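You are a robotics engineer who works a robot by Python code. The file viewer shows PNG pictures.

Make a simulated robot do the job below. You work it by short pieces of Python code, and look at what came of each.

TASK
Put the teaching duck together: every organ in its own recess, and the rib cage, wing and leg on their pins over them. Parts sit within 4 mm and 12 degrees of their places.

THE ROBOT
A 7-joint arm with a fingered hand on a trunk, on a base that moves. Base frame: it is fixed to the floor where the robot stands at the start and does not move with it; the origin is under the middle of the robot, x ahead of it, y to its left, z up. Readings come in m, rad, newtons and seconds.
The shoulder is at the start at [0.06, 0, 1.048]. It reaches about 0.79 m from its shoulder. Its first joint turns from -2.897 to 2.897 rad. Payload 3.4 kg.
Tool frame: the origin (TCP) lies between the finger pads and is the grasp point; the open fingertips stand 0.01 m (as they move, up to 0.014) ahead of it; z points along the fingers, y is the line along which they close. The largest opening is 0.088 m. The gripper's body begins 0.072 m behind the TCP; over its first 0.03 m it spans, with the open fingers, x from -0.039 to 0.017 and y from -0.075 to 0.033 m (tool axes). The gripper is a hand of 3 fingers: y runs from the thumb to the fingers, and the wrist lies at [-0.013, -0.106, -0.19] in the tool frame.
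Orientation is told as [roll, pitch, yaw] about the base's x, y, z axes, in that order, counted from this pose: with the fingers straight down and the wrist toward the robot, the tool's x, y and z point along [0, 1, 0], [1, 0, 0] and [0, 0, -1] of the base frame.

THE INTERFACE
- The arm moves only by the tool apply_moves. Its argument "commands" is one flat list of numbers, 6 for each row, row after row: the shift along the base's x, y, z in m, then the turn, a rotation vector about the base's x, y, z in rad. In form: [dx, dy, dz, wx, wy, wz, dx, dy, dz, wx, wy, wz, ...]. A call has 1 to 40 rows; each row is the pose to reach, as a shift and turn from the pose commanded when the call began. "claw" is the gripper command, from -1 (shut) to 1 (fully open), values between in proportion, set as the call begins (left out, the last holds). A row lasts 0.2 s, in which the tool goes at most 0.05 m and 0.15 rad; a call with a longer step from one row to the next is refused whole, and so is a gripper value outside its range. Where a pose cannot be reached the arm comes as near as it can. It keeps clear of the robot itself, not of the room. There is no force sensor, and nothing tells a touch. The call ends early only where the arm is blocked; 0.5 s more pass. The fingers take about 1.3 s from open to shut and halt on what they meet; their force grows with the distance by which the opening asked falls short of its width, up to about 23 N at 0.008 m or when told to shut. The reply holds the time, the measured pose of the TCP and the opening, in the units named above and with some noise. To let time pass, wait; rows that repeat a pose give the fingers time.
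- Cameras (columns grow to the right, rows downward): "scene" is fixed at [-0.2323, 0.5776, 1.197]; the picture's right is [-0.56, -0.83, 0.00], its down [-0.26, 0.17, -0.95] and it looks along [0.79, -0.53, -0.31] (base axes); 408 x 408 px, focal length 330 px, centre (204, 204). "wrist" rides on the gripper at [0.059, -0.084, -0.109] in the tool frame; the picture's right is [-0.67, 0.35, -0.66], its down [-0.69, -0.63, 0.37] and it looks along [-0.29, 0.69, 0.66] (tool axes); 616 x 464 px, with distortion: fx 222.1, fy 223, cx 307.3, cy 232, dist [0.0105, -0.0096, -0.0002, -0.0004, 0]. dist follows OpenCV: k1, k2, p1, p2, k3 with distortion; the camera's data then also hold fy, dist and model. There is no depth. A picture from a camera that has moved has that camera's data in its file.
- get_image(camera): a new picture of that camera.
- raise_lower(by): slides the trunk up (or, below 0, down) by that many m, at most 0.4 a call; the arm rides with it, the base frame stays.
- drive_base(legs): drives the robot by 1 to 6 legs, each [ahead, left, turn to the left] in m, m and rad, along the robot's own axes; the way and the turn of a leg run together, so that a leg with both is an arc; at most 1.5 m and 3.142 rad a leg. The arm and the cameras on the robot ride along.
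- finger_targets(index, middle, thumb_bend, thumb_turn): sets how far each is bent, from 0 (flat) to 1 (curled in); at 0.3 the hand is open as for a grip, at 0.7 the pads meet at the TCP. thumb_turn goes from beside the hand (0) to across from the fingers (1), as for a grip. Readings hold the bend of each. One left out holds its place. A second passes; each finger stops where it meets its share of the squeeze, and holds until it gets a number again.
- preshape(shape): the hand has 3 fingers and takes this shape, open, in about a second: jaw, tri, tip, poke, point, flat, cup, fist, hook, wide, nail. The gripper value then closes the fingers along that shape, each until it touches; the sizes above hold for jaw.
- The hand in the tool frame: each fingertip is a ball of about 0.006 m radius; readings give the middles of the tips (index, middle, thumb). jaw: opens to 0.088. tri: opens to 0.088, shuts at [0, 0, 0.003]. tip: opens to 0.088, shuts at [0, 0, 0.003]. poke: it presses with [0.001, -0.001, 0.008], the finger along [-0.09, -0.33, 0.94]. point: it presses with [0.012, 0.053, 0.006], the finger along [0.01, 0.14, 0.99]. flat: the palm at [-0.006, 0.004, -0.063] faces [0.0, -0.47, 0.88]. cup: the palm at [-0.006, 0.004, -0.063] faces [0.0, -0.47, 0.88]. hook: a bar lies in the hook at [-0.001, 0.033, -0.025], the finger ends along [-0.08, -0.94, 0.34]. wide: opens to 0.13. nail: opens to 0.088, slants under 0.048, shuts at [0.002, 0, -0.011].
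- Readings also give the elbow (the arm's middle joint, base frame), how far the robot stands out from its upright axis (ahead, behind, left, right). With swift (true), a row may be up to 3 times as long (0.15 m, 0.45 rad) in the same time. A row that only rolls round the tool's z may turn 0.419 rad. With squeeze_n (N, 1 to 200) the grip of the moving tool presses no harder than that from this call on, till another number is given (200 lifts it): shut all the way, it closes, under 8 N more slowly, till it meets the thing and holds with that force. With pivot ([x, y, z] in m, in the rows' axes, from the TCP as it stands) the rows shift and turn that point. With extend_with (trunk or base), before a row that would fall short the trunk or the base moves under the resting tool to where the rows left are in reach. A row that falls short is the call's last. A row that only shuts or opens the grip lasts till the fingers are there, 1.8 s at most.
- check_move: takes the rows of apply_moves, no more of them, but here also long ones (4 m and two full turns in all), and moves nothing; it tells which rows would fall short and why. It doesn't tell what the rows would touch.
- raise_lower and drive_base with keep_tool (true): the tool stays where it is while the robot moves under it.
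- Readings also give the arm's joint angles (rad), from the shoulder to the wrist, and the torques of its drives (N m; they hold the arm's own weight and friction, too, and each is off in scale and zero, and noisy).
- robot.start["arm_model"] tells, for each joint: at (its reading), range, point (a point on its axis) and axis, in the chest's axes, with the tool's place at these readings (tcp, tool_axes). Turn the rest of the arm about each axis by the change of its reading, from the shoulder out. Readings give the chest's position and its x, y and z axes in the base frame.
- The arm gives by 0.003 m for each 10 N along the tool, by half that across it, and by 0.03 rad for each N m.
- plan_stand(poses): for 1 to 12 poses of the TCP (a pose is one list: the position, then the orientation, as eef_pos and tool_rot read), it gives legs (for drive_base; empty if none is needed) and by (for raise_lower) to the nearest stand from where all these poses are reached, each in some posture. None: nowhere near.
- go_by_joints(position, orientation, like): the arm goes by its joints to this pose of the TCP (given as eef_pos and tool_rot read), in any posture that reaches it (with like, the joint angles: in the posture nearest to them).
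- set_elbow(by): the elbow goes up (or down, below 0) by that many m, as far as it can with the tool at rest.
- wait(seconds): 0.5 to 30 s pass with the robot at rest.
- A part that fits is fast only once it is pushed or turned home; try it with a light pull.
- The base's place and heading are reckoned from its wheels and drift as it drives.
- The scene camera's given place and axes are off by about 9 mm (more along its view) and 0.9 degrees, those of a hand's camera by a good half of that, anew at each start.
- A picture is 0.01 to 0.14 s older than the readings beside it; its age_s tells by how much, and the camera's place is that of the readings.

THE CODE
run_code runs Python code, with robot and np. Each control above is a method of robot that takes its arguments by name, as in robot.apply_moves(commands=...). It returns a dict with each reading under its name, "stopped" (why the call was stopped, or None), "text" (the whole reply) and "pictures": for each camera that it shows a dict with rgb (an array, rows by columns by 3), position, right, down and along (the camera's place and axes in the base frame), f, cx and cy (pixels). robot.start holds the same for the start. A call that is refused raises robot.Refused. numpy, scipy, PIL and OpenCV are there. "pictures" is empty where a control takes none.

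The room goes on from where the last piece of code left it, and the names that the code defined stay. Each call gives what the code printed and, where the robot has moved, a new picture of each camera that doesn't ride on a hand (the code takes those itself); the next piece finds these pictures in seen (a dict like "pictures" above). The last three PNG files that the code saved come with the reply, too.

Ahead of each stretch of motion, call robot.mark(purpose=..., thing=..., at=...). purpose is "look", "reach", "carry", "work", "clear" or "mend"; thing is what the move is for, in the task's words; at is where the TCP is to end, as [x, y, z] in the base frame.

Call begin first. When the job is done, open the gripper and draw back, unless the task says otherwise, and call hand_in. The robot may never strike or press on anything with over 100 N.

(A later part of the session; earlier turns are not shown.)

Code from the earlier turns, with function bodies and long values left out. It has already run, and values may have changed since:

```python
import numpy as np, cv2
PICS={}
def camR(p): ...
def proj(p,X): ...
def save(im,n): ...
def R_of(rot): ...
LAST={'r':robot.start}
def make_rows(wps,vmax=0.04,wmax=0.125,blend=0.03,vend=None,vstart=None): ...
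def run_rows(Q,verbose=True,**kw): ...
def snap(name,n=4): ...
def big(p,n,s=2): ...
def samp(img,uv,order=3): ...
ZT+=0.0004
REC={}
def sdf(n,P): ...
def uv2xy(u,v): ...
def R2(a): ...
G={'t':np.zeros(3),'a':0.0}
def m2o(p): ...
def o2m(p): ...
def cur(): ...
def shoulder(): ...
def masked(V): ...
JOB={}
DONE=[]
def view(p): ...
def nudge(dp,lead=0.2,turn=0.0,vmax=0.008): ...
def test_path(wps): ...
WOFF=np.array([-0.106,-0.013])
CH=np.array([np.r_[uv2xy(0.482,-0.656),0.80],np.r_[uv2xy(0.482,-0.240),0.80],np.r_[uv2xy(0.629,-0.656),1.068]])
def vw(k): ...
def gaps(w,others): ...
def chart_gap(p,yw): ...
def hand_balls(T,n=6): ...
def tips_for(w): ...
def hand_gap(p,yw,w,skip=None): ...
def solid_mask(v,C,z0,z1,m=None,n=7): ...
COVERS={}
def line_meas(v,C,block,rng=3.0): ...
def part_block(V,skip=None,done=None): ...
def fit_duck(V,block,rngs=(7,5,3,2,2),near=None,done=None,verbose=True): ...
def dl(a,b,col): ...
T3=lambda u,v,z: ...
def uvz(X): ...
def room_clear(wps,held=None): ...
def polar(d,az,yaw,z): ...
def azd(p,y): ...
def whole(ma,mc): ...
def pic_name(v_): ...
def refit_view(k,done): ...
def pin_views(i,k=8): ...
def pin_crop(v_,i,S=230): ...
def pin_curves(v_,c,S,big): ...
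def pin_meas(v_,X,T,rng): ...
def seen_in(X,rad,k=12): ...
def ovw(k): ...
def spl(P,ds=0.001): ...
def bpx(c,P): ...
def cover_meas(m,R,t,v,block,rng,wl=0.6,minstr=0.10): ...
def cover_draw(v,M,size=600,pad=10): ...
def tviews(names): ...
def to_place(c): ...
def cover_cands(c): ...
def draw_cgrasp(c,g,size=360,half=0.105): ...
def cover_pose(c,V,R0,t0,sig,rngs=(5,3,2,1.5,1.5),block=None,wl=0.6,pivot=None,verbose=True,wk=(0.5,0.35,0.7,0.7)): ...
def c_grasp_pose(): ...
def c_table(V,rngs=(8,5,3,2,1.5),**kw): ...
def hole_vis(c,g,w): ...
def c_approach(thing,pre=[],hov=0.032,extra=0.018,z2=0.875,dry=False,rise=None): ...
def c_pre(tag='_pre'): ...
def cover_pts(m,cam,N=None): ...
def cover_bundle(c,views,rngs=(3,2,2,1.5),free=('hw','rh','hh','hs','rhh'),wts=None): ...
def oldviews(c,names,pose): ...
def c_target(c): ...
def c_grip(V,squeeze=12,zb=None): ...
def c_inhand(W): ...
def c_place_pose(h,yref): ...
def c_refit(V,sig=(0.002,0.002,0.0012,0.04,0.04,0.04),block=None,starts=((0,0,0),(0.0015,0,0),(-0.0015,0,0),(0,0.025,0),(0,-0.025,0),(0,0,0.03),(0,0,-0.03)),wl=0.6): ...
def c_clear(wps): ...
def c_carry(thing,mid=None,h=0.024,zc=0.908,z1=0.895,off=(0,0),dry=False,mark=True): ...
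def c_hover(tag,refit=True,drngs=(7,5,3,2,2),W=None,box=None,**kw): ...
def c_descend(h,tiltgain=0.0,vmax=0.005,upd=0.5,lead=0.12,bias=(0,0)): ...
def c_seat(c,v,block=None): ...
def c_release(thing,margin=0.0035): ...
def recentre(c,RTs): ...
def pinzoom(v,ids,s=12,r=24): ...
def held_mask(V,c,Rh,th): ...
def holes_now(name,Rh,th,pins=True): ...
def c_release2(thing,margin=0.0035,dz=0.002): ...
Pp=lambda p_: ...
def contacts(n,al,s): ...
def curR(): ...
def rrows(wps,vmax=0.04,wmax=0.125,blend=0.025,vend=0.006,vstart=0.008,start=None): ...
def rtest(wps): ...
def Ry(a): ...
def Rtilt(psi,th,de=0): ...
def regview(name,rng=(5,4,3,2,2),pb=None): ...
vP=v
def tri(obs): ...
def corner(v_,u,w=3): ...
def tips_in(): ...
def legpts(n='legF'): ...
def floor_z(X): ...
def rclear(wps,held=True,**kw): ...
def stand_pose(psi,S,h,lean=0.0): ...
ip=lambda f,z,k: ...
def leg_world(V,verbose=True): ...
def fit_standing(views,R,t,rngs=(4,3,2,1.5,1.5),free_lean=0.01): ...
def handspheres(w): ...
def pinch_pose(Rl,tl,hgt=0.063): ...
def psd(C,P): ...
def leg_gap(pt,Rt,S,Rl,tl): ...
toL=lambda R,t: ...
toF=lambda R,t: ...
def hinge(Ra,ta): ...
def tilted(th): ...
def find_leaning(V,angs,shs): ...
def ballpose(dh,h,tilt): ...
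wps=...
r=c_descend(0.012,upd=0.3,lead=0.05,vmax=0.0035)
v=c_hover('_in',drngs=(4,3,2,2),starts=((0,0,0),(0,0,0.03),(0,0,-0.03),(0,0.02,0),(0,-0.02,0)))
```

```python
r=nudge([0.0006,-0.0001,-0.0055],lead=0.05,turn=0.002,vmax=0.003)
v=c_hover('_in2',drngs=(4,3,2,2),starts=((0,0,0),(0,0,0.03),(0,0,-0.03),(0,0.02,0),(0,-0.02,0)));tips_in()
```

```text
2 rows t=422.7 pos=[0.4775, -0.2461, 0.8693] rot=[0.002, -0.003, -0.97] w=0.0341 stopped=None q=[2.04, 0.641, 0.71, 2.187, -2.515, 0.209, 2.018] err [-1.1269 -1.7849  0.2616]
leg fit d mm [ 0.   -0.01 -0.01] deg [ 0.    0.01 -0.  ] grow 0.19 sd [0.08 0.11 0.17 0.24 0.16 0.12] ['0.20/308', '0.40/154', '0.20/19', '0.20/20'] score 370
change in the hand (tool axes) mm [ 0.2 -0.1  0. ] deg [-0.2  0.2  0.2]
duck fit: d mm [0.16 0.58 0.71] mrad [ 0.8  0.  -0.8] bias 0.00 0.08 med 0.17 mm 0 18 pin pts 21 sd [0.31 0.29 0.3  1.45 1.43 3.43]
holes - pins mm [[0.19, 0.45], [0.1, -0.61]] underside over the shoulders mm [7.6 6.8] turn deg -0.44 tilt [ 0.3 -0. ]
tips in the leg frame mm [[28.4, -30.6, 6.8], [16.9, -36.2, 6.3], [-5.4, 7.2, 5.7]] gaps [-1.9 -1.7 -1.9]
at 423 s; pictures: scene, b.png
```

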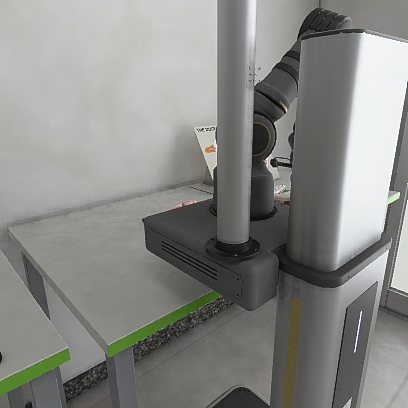

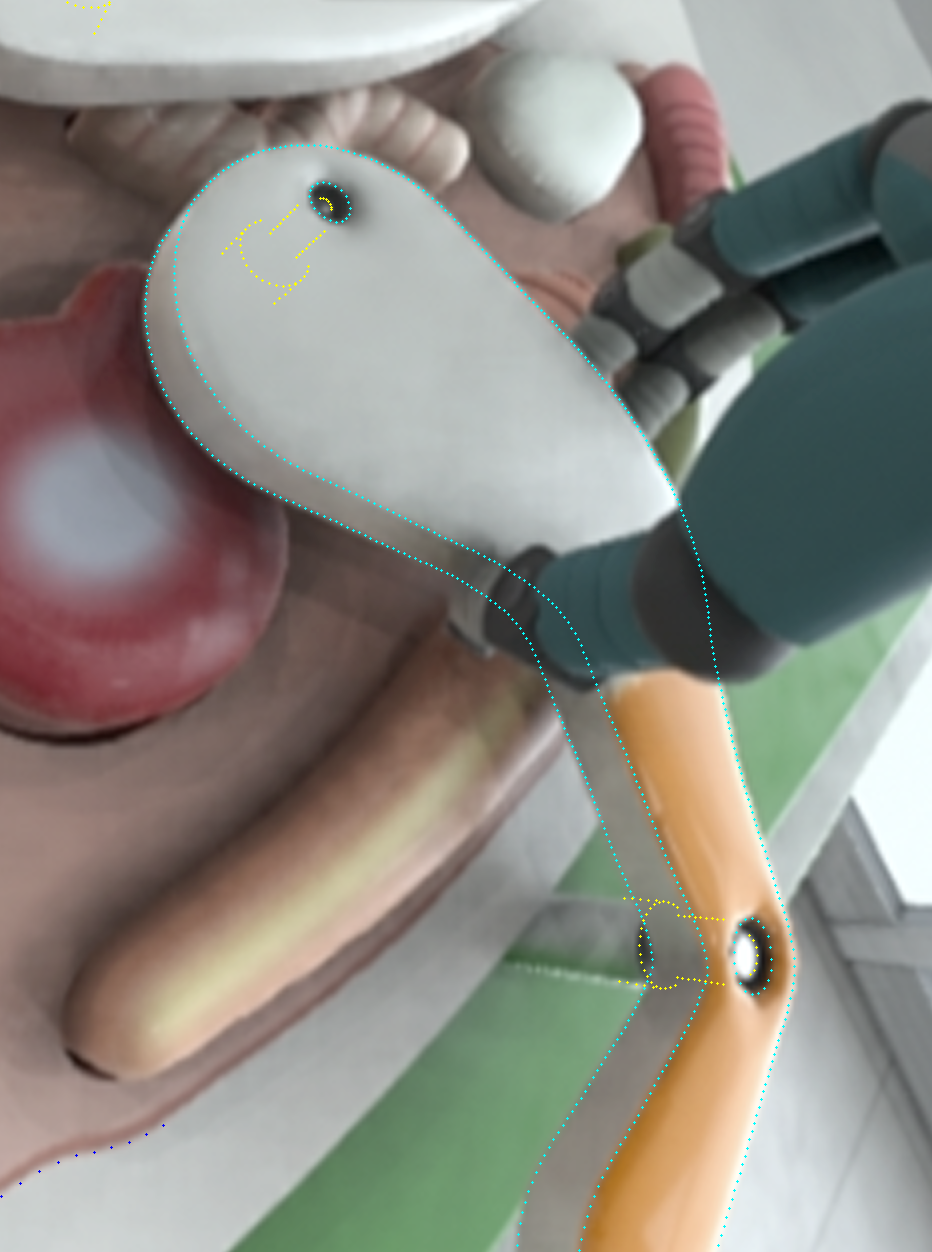

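```python
r=nudge([0.0,0.0,-0.0078],lead=0.3,vmax=0.004)
v=c_hover('_seat',drngs=(4,3,2,2),starts=((0,0,0),(0,0,0.03),(0,0,-0.03),(0,0.02,0),(0,-0.02,0)));tips_in()
```

```text
2 rows t=423.4 pos=[0.478, -0.2447, 0.8633] rot=[0.002, -0.003, -0.97] w=0.0341 stopped=None q=[2.046, 0.677, 0.716, 2.183, -2.531, 0.236, 2.012] err [-0.6269 -0.3849  2.0616]
leg fit d mm [-0.01  0.01  0.02] deg [-0.02  0.   -0.01] grow 0.21 sd [0.08 0.11 0.18 0.23 0.15 0.12] ['0.20/294', '0.40/154', '0.40/19', '0.30/17'] score 368
change in the hand (tool axes) mm [-0.1 -0.  -0.4] deg [ 0.3  0.  -0. ]
duck fit: d mm [ 0.43 -0.33  0.  ] mrad [ 0.2 -0.1  0.2] bias 0.00 0.02 med 0.06 mm 0 16 pin pts 21 sd [0.27 0.24 0.22 1.36 1.39 2.68]
holes - pins mm [[0.42, 0.39], [0.29, -0.47]] underside over the shoulders mm [1.  0.1] turn deg -0.36 tilt [ 0.4 -0.2]
tips in the leg frame mm [[28.5, -30.6, 6.6], [17.0, -36.2, 6.1], [-5.3, 7.3, 5.3]] gaps [-1.9 -1.7 -2. ]
at 423 s; pictures: scene, b.png
```

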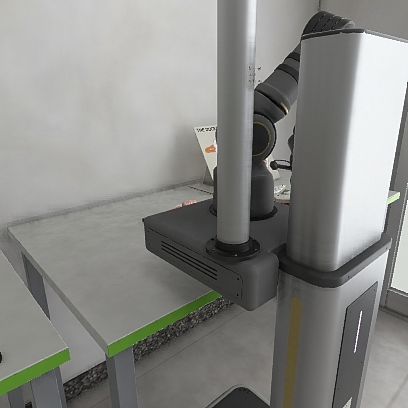

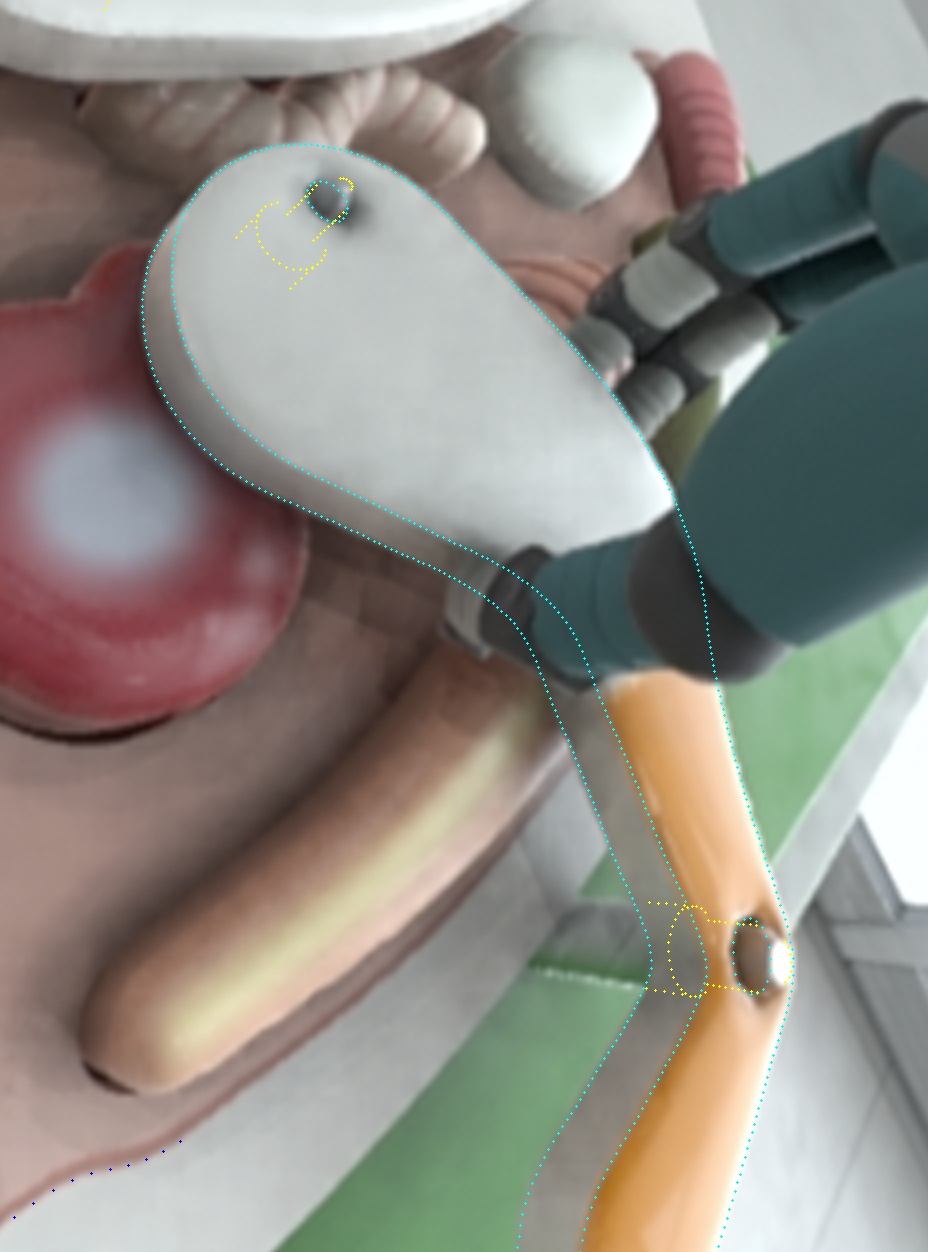

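```python
v=c_release2('leg',dz=0.002);big(v,'a.png')
pt,Rt=v['T'];th,tp=c_target('leg');Lc=(np.array(LAST['r']['fingertips'])@Rt.T+pt)[:,:2]-tp;print('gaps',((sdf('leg',Lc@R2(th))+0.0013-0.006)*1000).round(1))
```

```text
3 rows t=424.6 pos=[0.4787, -0.2459, 0.8643] rot=[0.002, -0.003, -0.97] w=0.0583 stopped=None q=[2.046, 0.668, 0.714, 2.183, -2.525, 0.229, 2.011] err [ 0.0731 -1.5849  1.0616]
[[0.0052, 0.0331, 0.0036], [-0.0081, 0.0329, 0.003], [-0.0001, -0.0375, 0.0026]]
duck fit: d mm [-0.13  0.37 -0.22] mrad [ 0.1 -0.6 -1.3] bias 0.00 0.06 med 0.13 mm 0 17 pin pts 34 sd [0.18 0.16 0.17 1.35 1.3  1.8 ]
leg seat: holes - pins mm [[0.3, 1.3], [0.2, 0.1]] over shoulders mm [0.8 0.1] tilt [0.3 0.2] sd [0.07 0.11 0.13]
gaps [ 9.4 11.3  6.6]
at 425 s; pictures: scene, c.png, a.png
```

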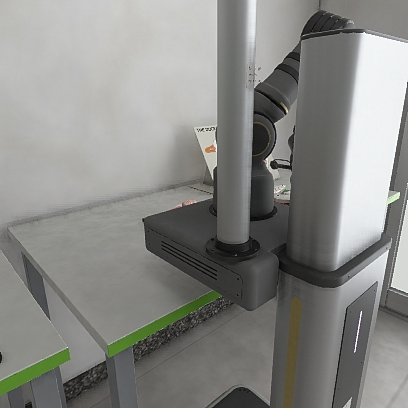

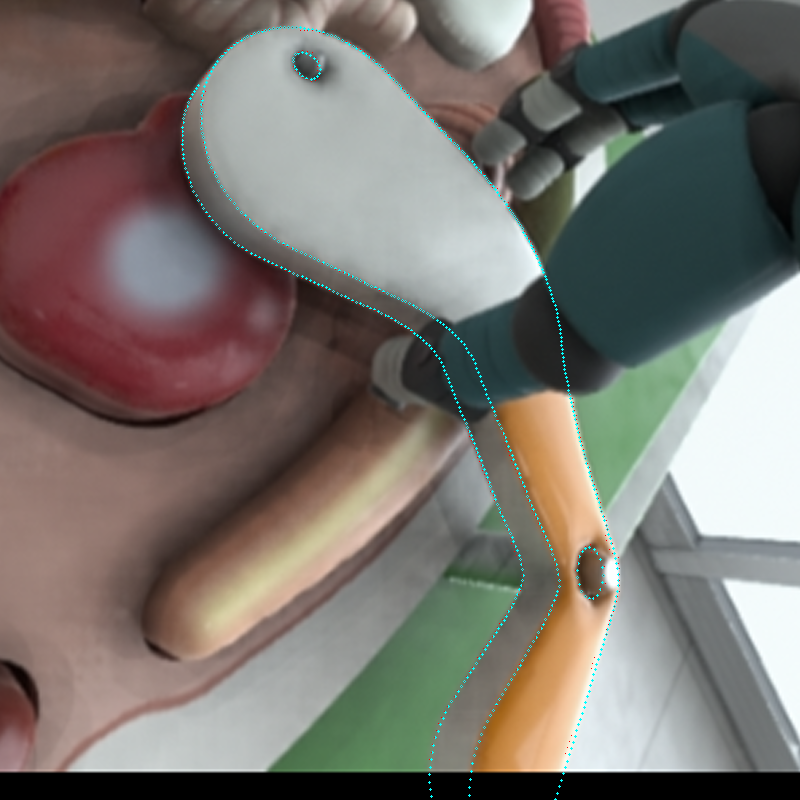

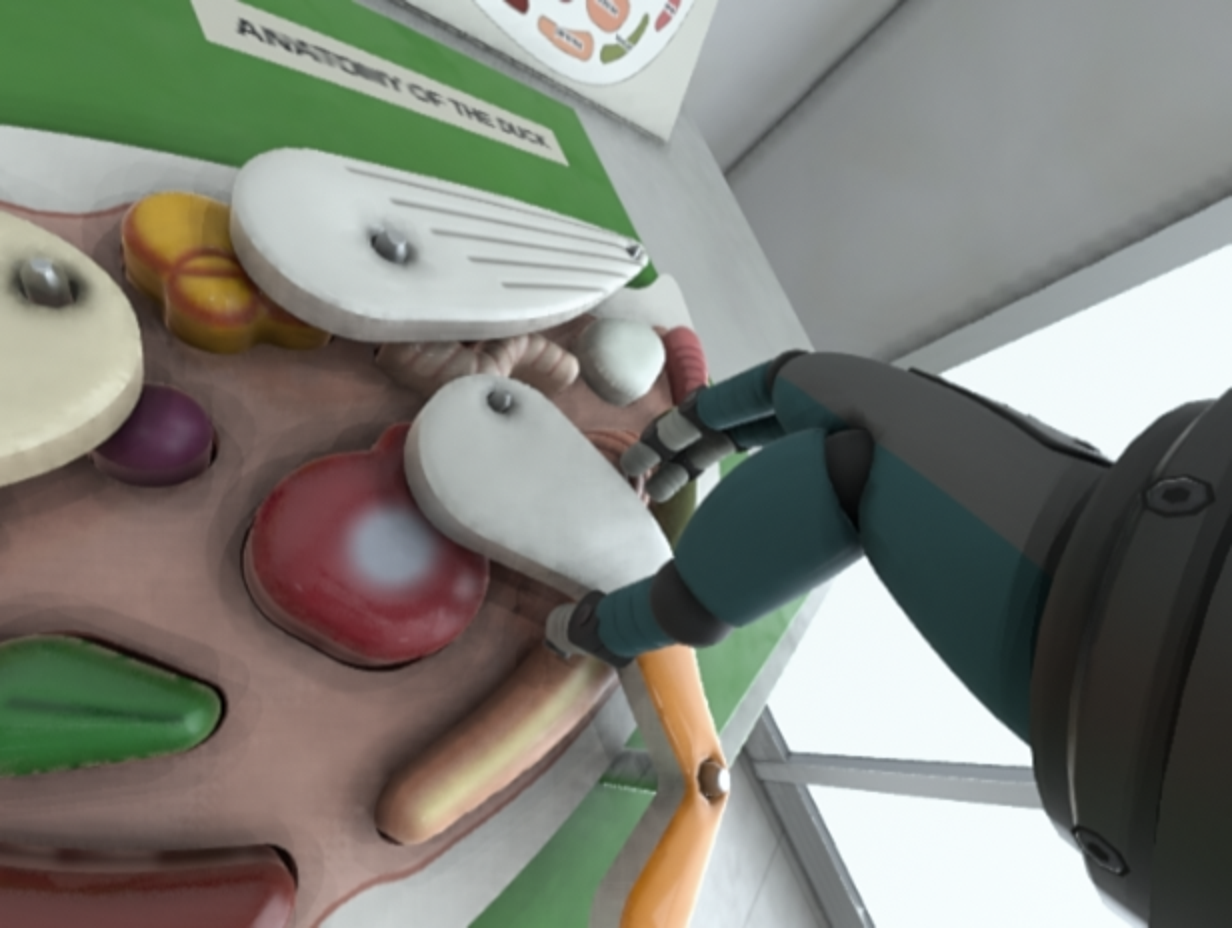

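```python
Vr=view(PICS['leg_rel']);p0,R0c=curR();pt,Rt=Vr['T']
def predicted(p,R):
    q=dict(Vr);Rd=R@Rt.T;q['position']=Rd@(Vr['position']-pt)+p;q['right'],q['down'],q['along']=(Rd@camR(Vr)).T;return q
XA=np.vstack([np.c_[REC[k][::10],np.full(len(REC[k][::10]),0.84)] for k in REC]+[np.c_[C_[::10],np.full(len(C_[::10]),0.865)] for C_,_,_ in COVERS.values()])
hmw=cv2.dilate(Vr['hm'],np.ones((15,15),np.uint8));res=[]
for u in (0.14,0.2,0.25,0.3):
  for v_ in (-0.26,-0.2,-0.15,-0.1):
    for z in (1.0,1.04,1.08):
      for y in (-0.95,-0.7,-0.4):
        p=np.r_[uv2xy(u,v_),z];q=predicted(p,R_of([0,0,y]));Dv=XA-q['position'];cs=Dv@np.array(q['along'])/np.linalg.norm(Dv,axis=1);U=proj(q,XA)
        ok=(cs>0.45)&(U[:,0]>3)&(U[:,0]<612)&(U[:,1]>3)&(U[:,1]<460);ok&=samp(hmw,U,0)==0;wd=np.linalg.norm(p[:2]+R2(y)@WOFF-shoulder())
        if wd>0.28: res.append((round(1-ok.mean(),3),round(np.linalg.norm(p-p0)+0.2*abs(y+0.95),3),u,v_,z,y,round(wd,3)))
res.sort();print(*res[:12],sep='\n')
```

```text
(np.float64(0.099), np.float64(0.337), 0.14, -0.2, 1.08, -0.4, np.float64(0.296))
(np.float64(0.16), np.float64(0.299), 0.14, -0.2, 1.04, -0.4, np.float64(0.296))
(np.float64(0.168), np.float64(0.38), 0.25, -0.15, 1.08, -0.4, np.float64(0.282))
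(np.float64(0.178), np.float64(0.345), 0.2, -0.2, 1.08, -0.4, np.float64(0.308))
(np.float64(0.202), np.float64(0.328), 0.14, -0.26, 1.08, -0.4, np.float64(0.356))
(np.float64(0.21), np.float64(0.349), 0.25, -0.15, 1.04, -0.4, np.float64(0.282))
(np.float64(0.222), np.float64(0.262), 0.14, -0.2, 1.0, -0.4, np.float64(0.296))
(np.float64(0.226), np.float64(0.309), 0.2, -0.2, 1.04, -0.4, np.float64(0.308))
(np.float64(0.23), np.float64(0.404), 0.3, -0.15, 1.08, -0.4, np.float64(0.309))
(np.float64(0.24), np.float64(0.288), 0.14, -0.26, 1.04, -0.4, np.float64(0.356))
(np.float64(0.246), np.float64(0.363), 0.25, -0.2, 1.08, -0.4, np.float64(0.326))
(np.float64(0.25), np.float64(0.235), 0.2, -0.2, 1.08, -0.95, np.float64(0.28))
at 425 s; pictures: none, as the robot has not moved
```

```python
p0,e0=cur();pE=np.r_[uv2xy(0.14,-0.215),1.09];wps=[(np.r_[p0[:2],0.93],[0,0,e0[2]]),(pE,[0,0,-0.35])]
k=test_path(wps);print(k);assert k.startswith('every')
Q=make_rows([(m2o(p_),[e[0],e[1],e[2]+G['a']]) for p_,e in wps],blend=0.025);print(np.array([o2m(q[:3]) for q in Q[:4]]).round(4))
robot.mark(purpose='clear',thing='leg',at=m2o(pE).tolist())
r=run_rows(Q,claw=1.0);print(r['elbow'])
W=snap('final',n=6);VF=view(W);VF['pb']=np.zeros((464,616),np.uint8);vF,X,E=fit_duck(VF,part_block(VF),(4,3,2,2))
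big(vF,'a.png',3)
```

```text
every row is in reach
fingertips at the last pose, as now bent (base frame): [[0.504, -0.202, 1.087], [0.5, -0.216, 1.088], [0.437, -0.182, 1.088]]
[[ 0.4799 -0.2433  0.876 ]
 [ 0.4799 -0.2433  0.9016]
 [ 0.4796 -0.2407  0.9374]
 [ 0.4782 -0.2301  0.9722]]
9 rows t=427.1 pos=[0.4718, -0.1949, 1.0927] rot=[-0.004, -0.005, -0.371] w=0.0808 stopped=None q=[1.998, -0.08, 0.492, 2.049, -2.396, -0.923, 1.74] err [-1.2081 -0.6527  1.9047]
[0.3165, 0.128, 1.3743]
(settled after 9 frames)
duck fit: d mm [-0.56 -0.01  0.14] mrad [0.2 0.2 2.7] bias 0.00 -0.08 med 0.13 mm 0 187 pin pts 41 sd [0.39 0.44 0.38 1.36 1.4  0.97]
at 430 s; pictures: scene, a.png
```

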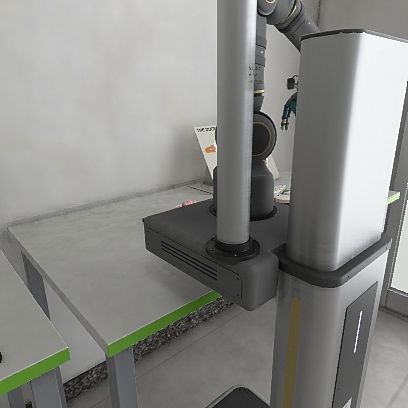

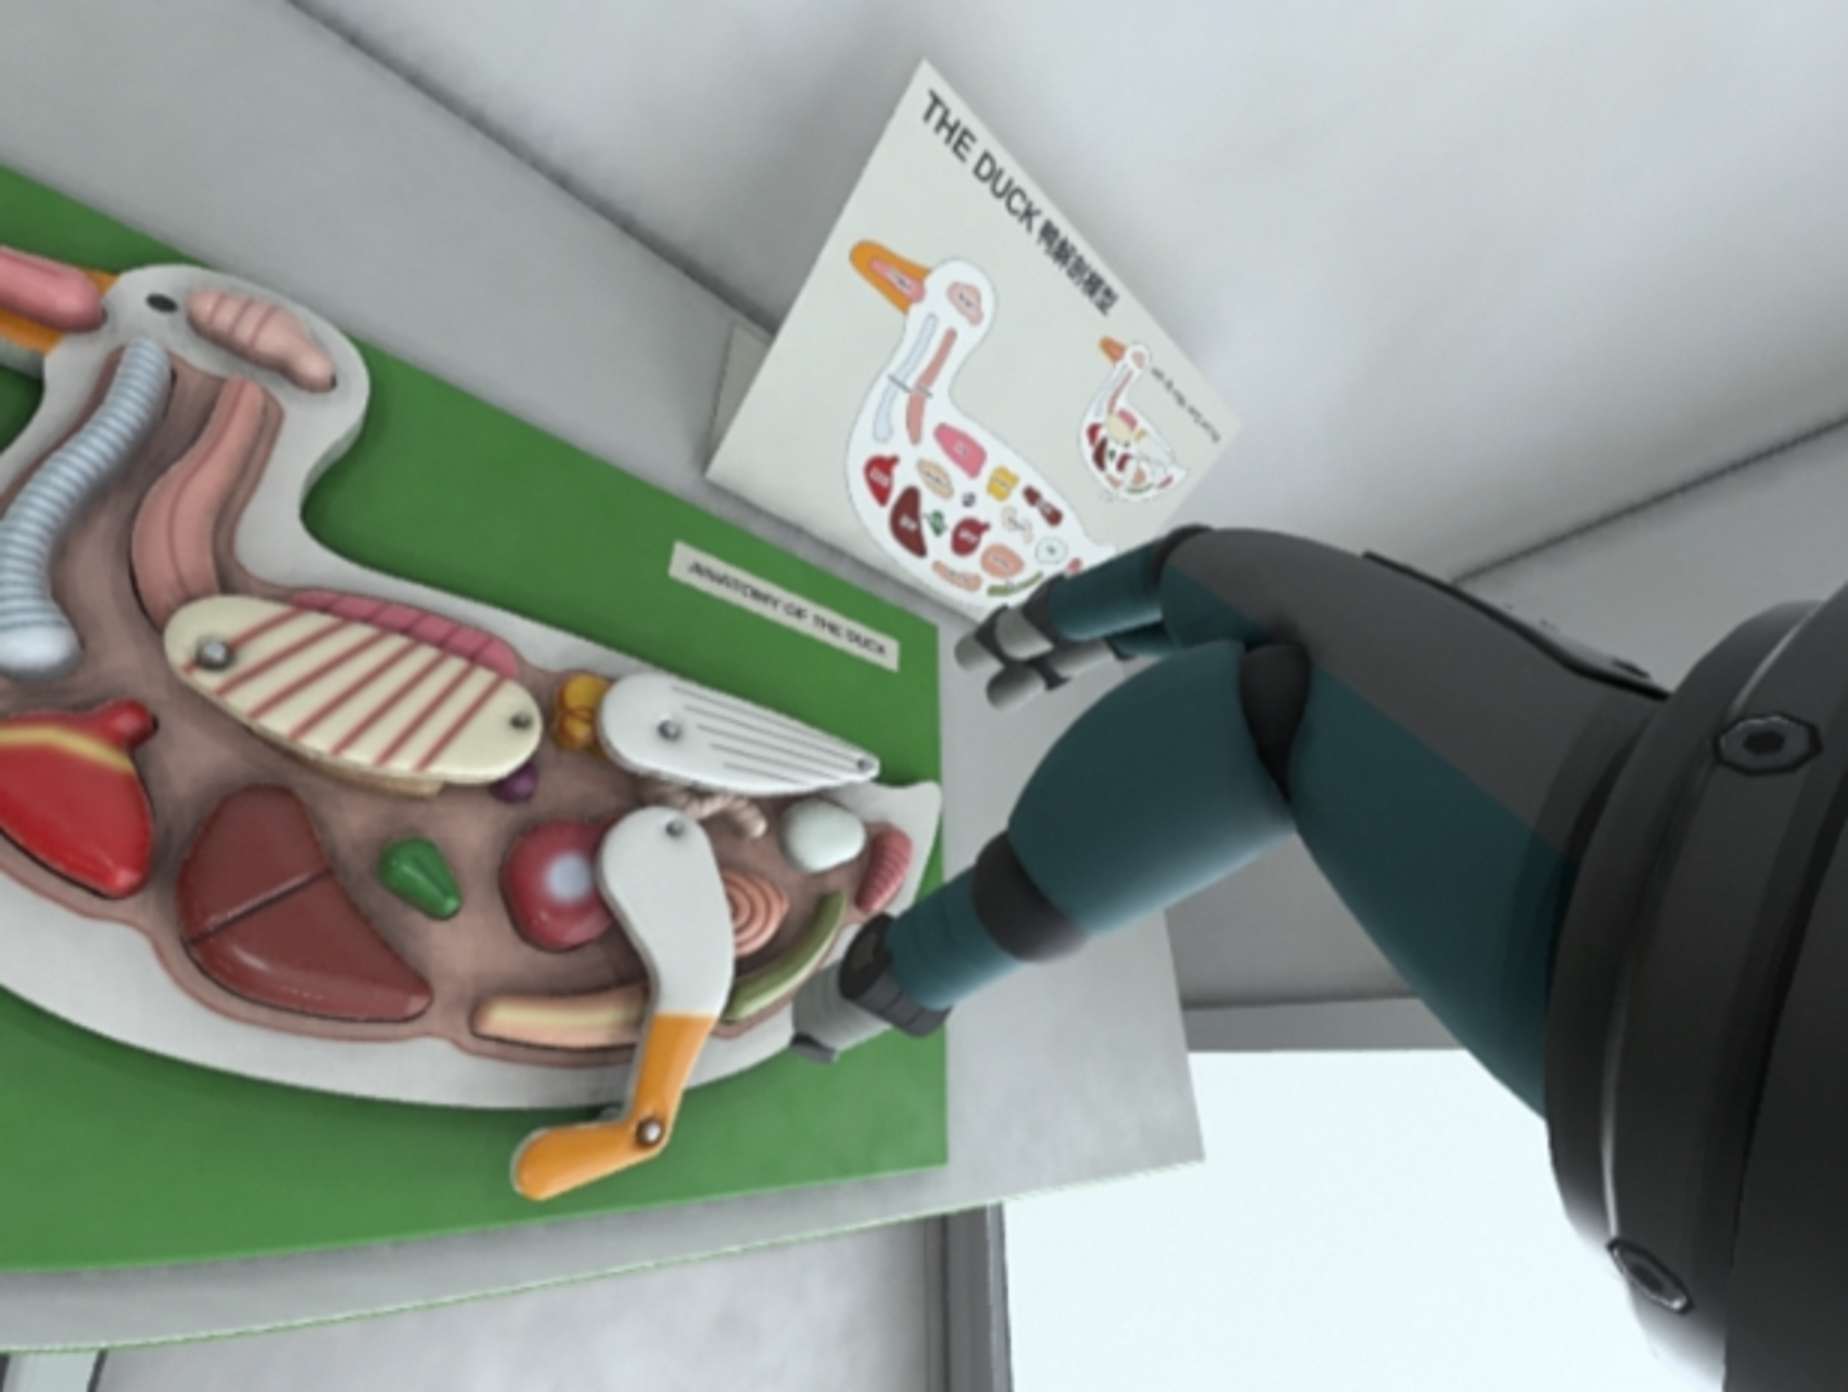

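```python
for c in ('rib','wing','leg'): M=c_seat(c,vF)
def overlay(v,s,box):
    im=cv2.resize(v['rgb'],None,fx=s,fy=s,interpolation=cv2.INTER_CUBIC)
    for k,C in REC.items():
        X=np.c_[C[::2],np.full(len(C[::2]),ZT)];D=X-v['position'];ok=D@np.array(v['along'])/np.linalg.norm(D,axis=1)>0.45
        if ok.sum()<3: continue
        for u in proj(v,X[ok]): cv2.circle(im,tuple(((u+0.5)*s-0.5).round().astype(int).tolist()),1,(0,255,255),-1)
    for u in proj(v,np.array(CH)): cv2.circle(im,tuple(((u+0.5)*s-0.5).round().astype(int).tolist()),5,(255,0,0),1)
    return im[box[1]*s:box[3]*s,box[0]*s:box[2]*s]
save(overlay(vF,4,(0,10,420,410)),'a.png')
save(overlay(vP,2,(0,0,616,464)),'b.png')
print(len([k for k in DONE if k in REC]),DONE,LAST['r']['width'])
```

```text
rib seat: holes - pins mm [[-0.7, -0.2], [-0.1, -0.2]] over shoulders mm [-0.9 -1.1] tilt [-0.6 -0.3] sd [0.43 0.21 1.04]
wing seat: holes - pins mm [[0.4, 0.5], [0.9, 0.8]] over shoulders mm [0.5 0.2] tilt [-1.  -0.4] sd [0.83 0.54 1.47]
leg seat: holes - pins mm [[-0.3, 1.6], [-0.4, 0.6]] over shoulders mm [2.3 0.6] tilt [ 0.9 -0.7] sd [0.16 0.31 0.7 ]
19 ['cecum', 'spleen', 'esoph', 'liver', 'oviduct', 'stomach', 'gizzard', 'gall', 'ovary', 'heart', 'kidney', 'trachea', 'brain', 'cloaca', 'egg', 'tongue', 'lung', 'intestine', 'pancreas', 'rib', 'wing', 'leg'] 0.0808
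at 430 s; pictures: a.png, b.png
```

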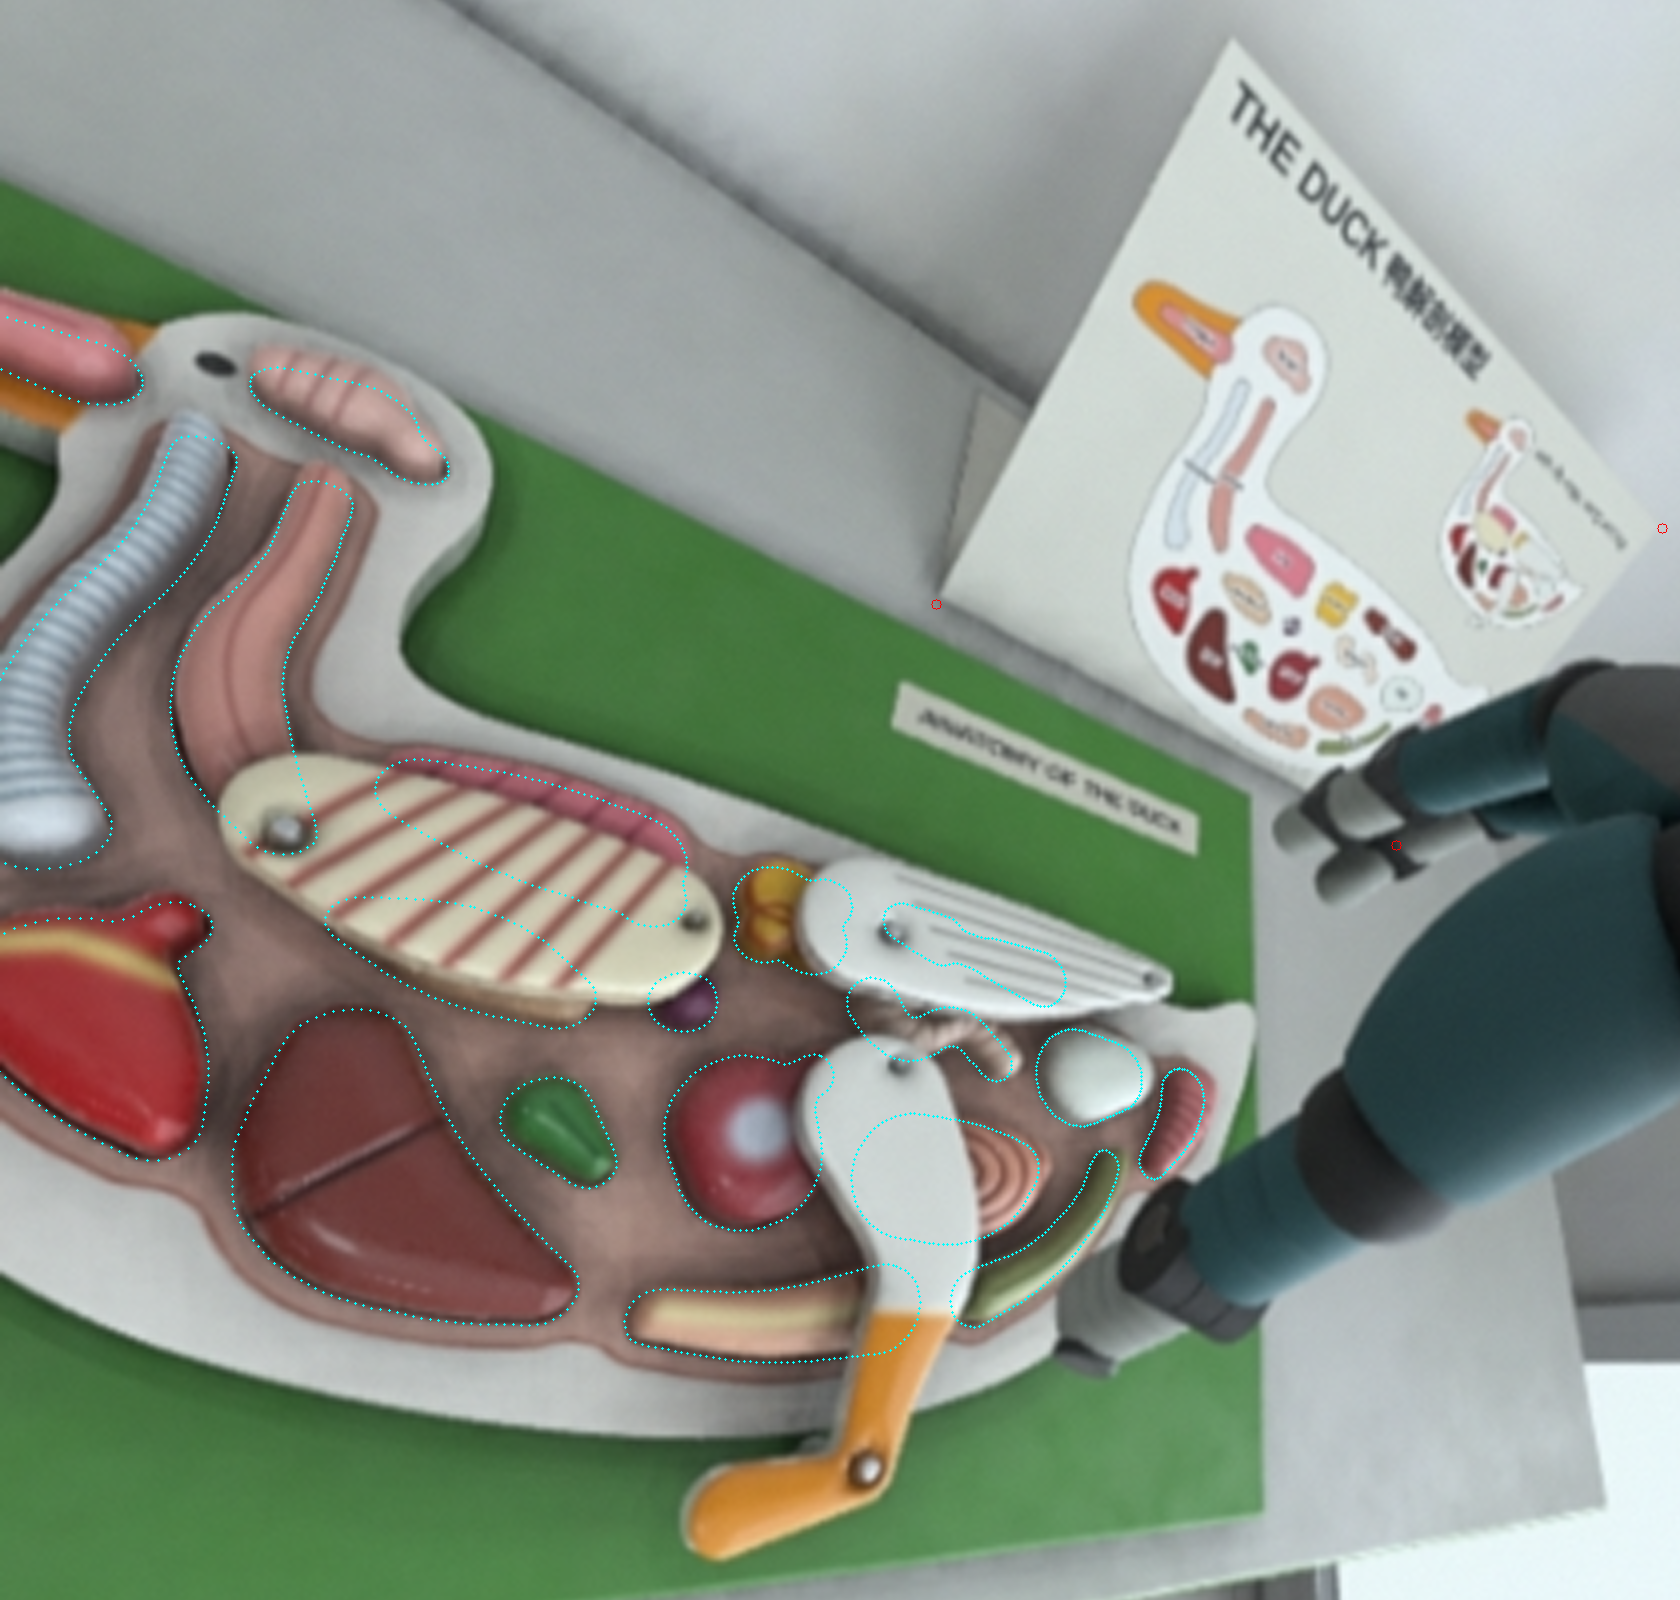

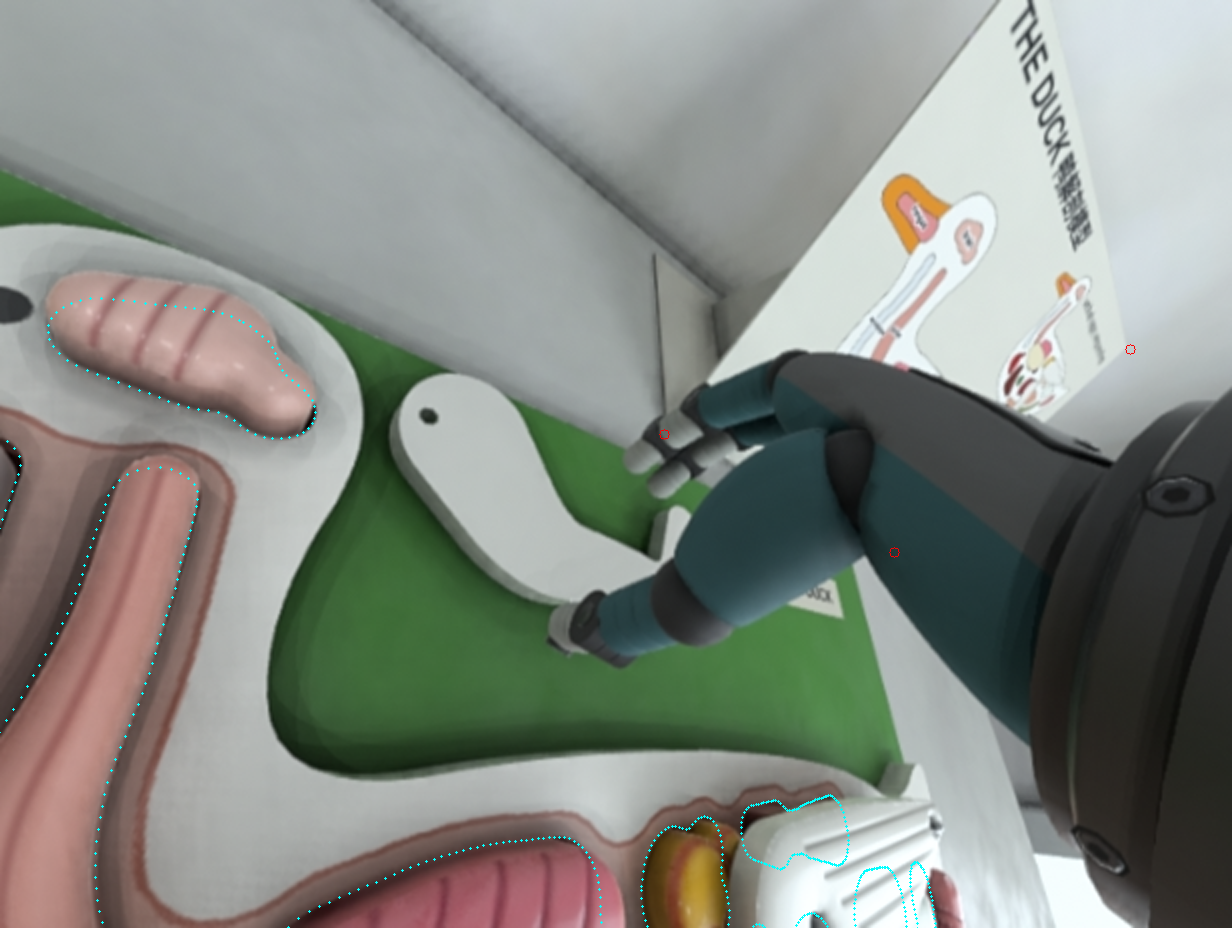

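Request:
hand_in()

```text
Handed in.
```

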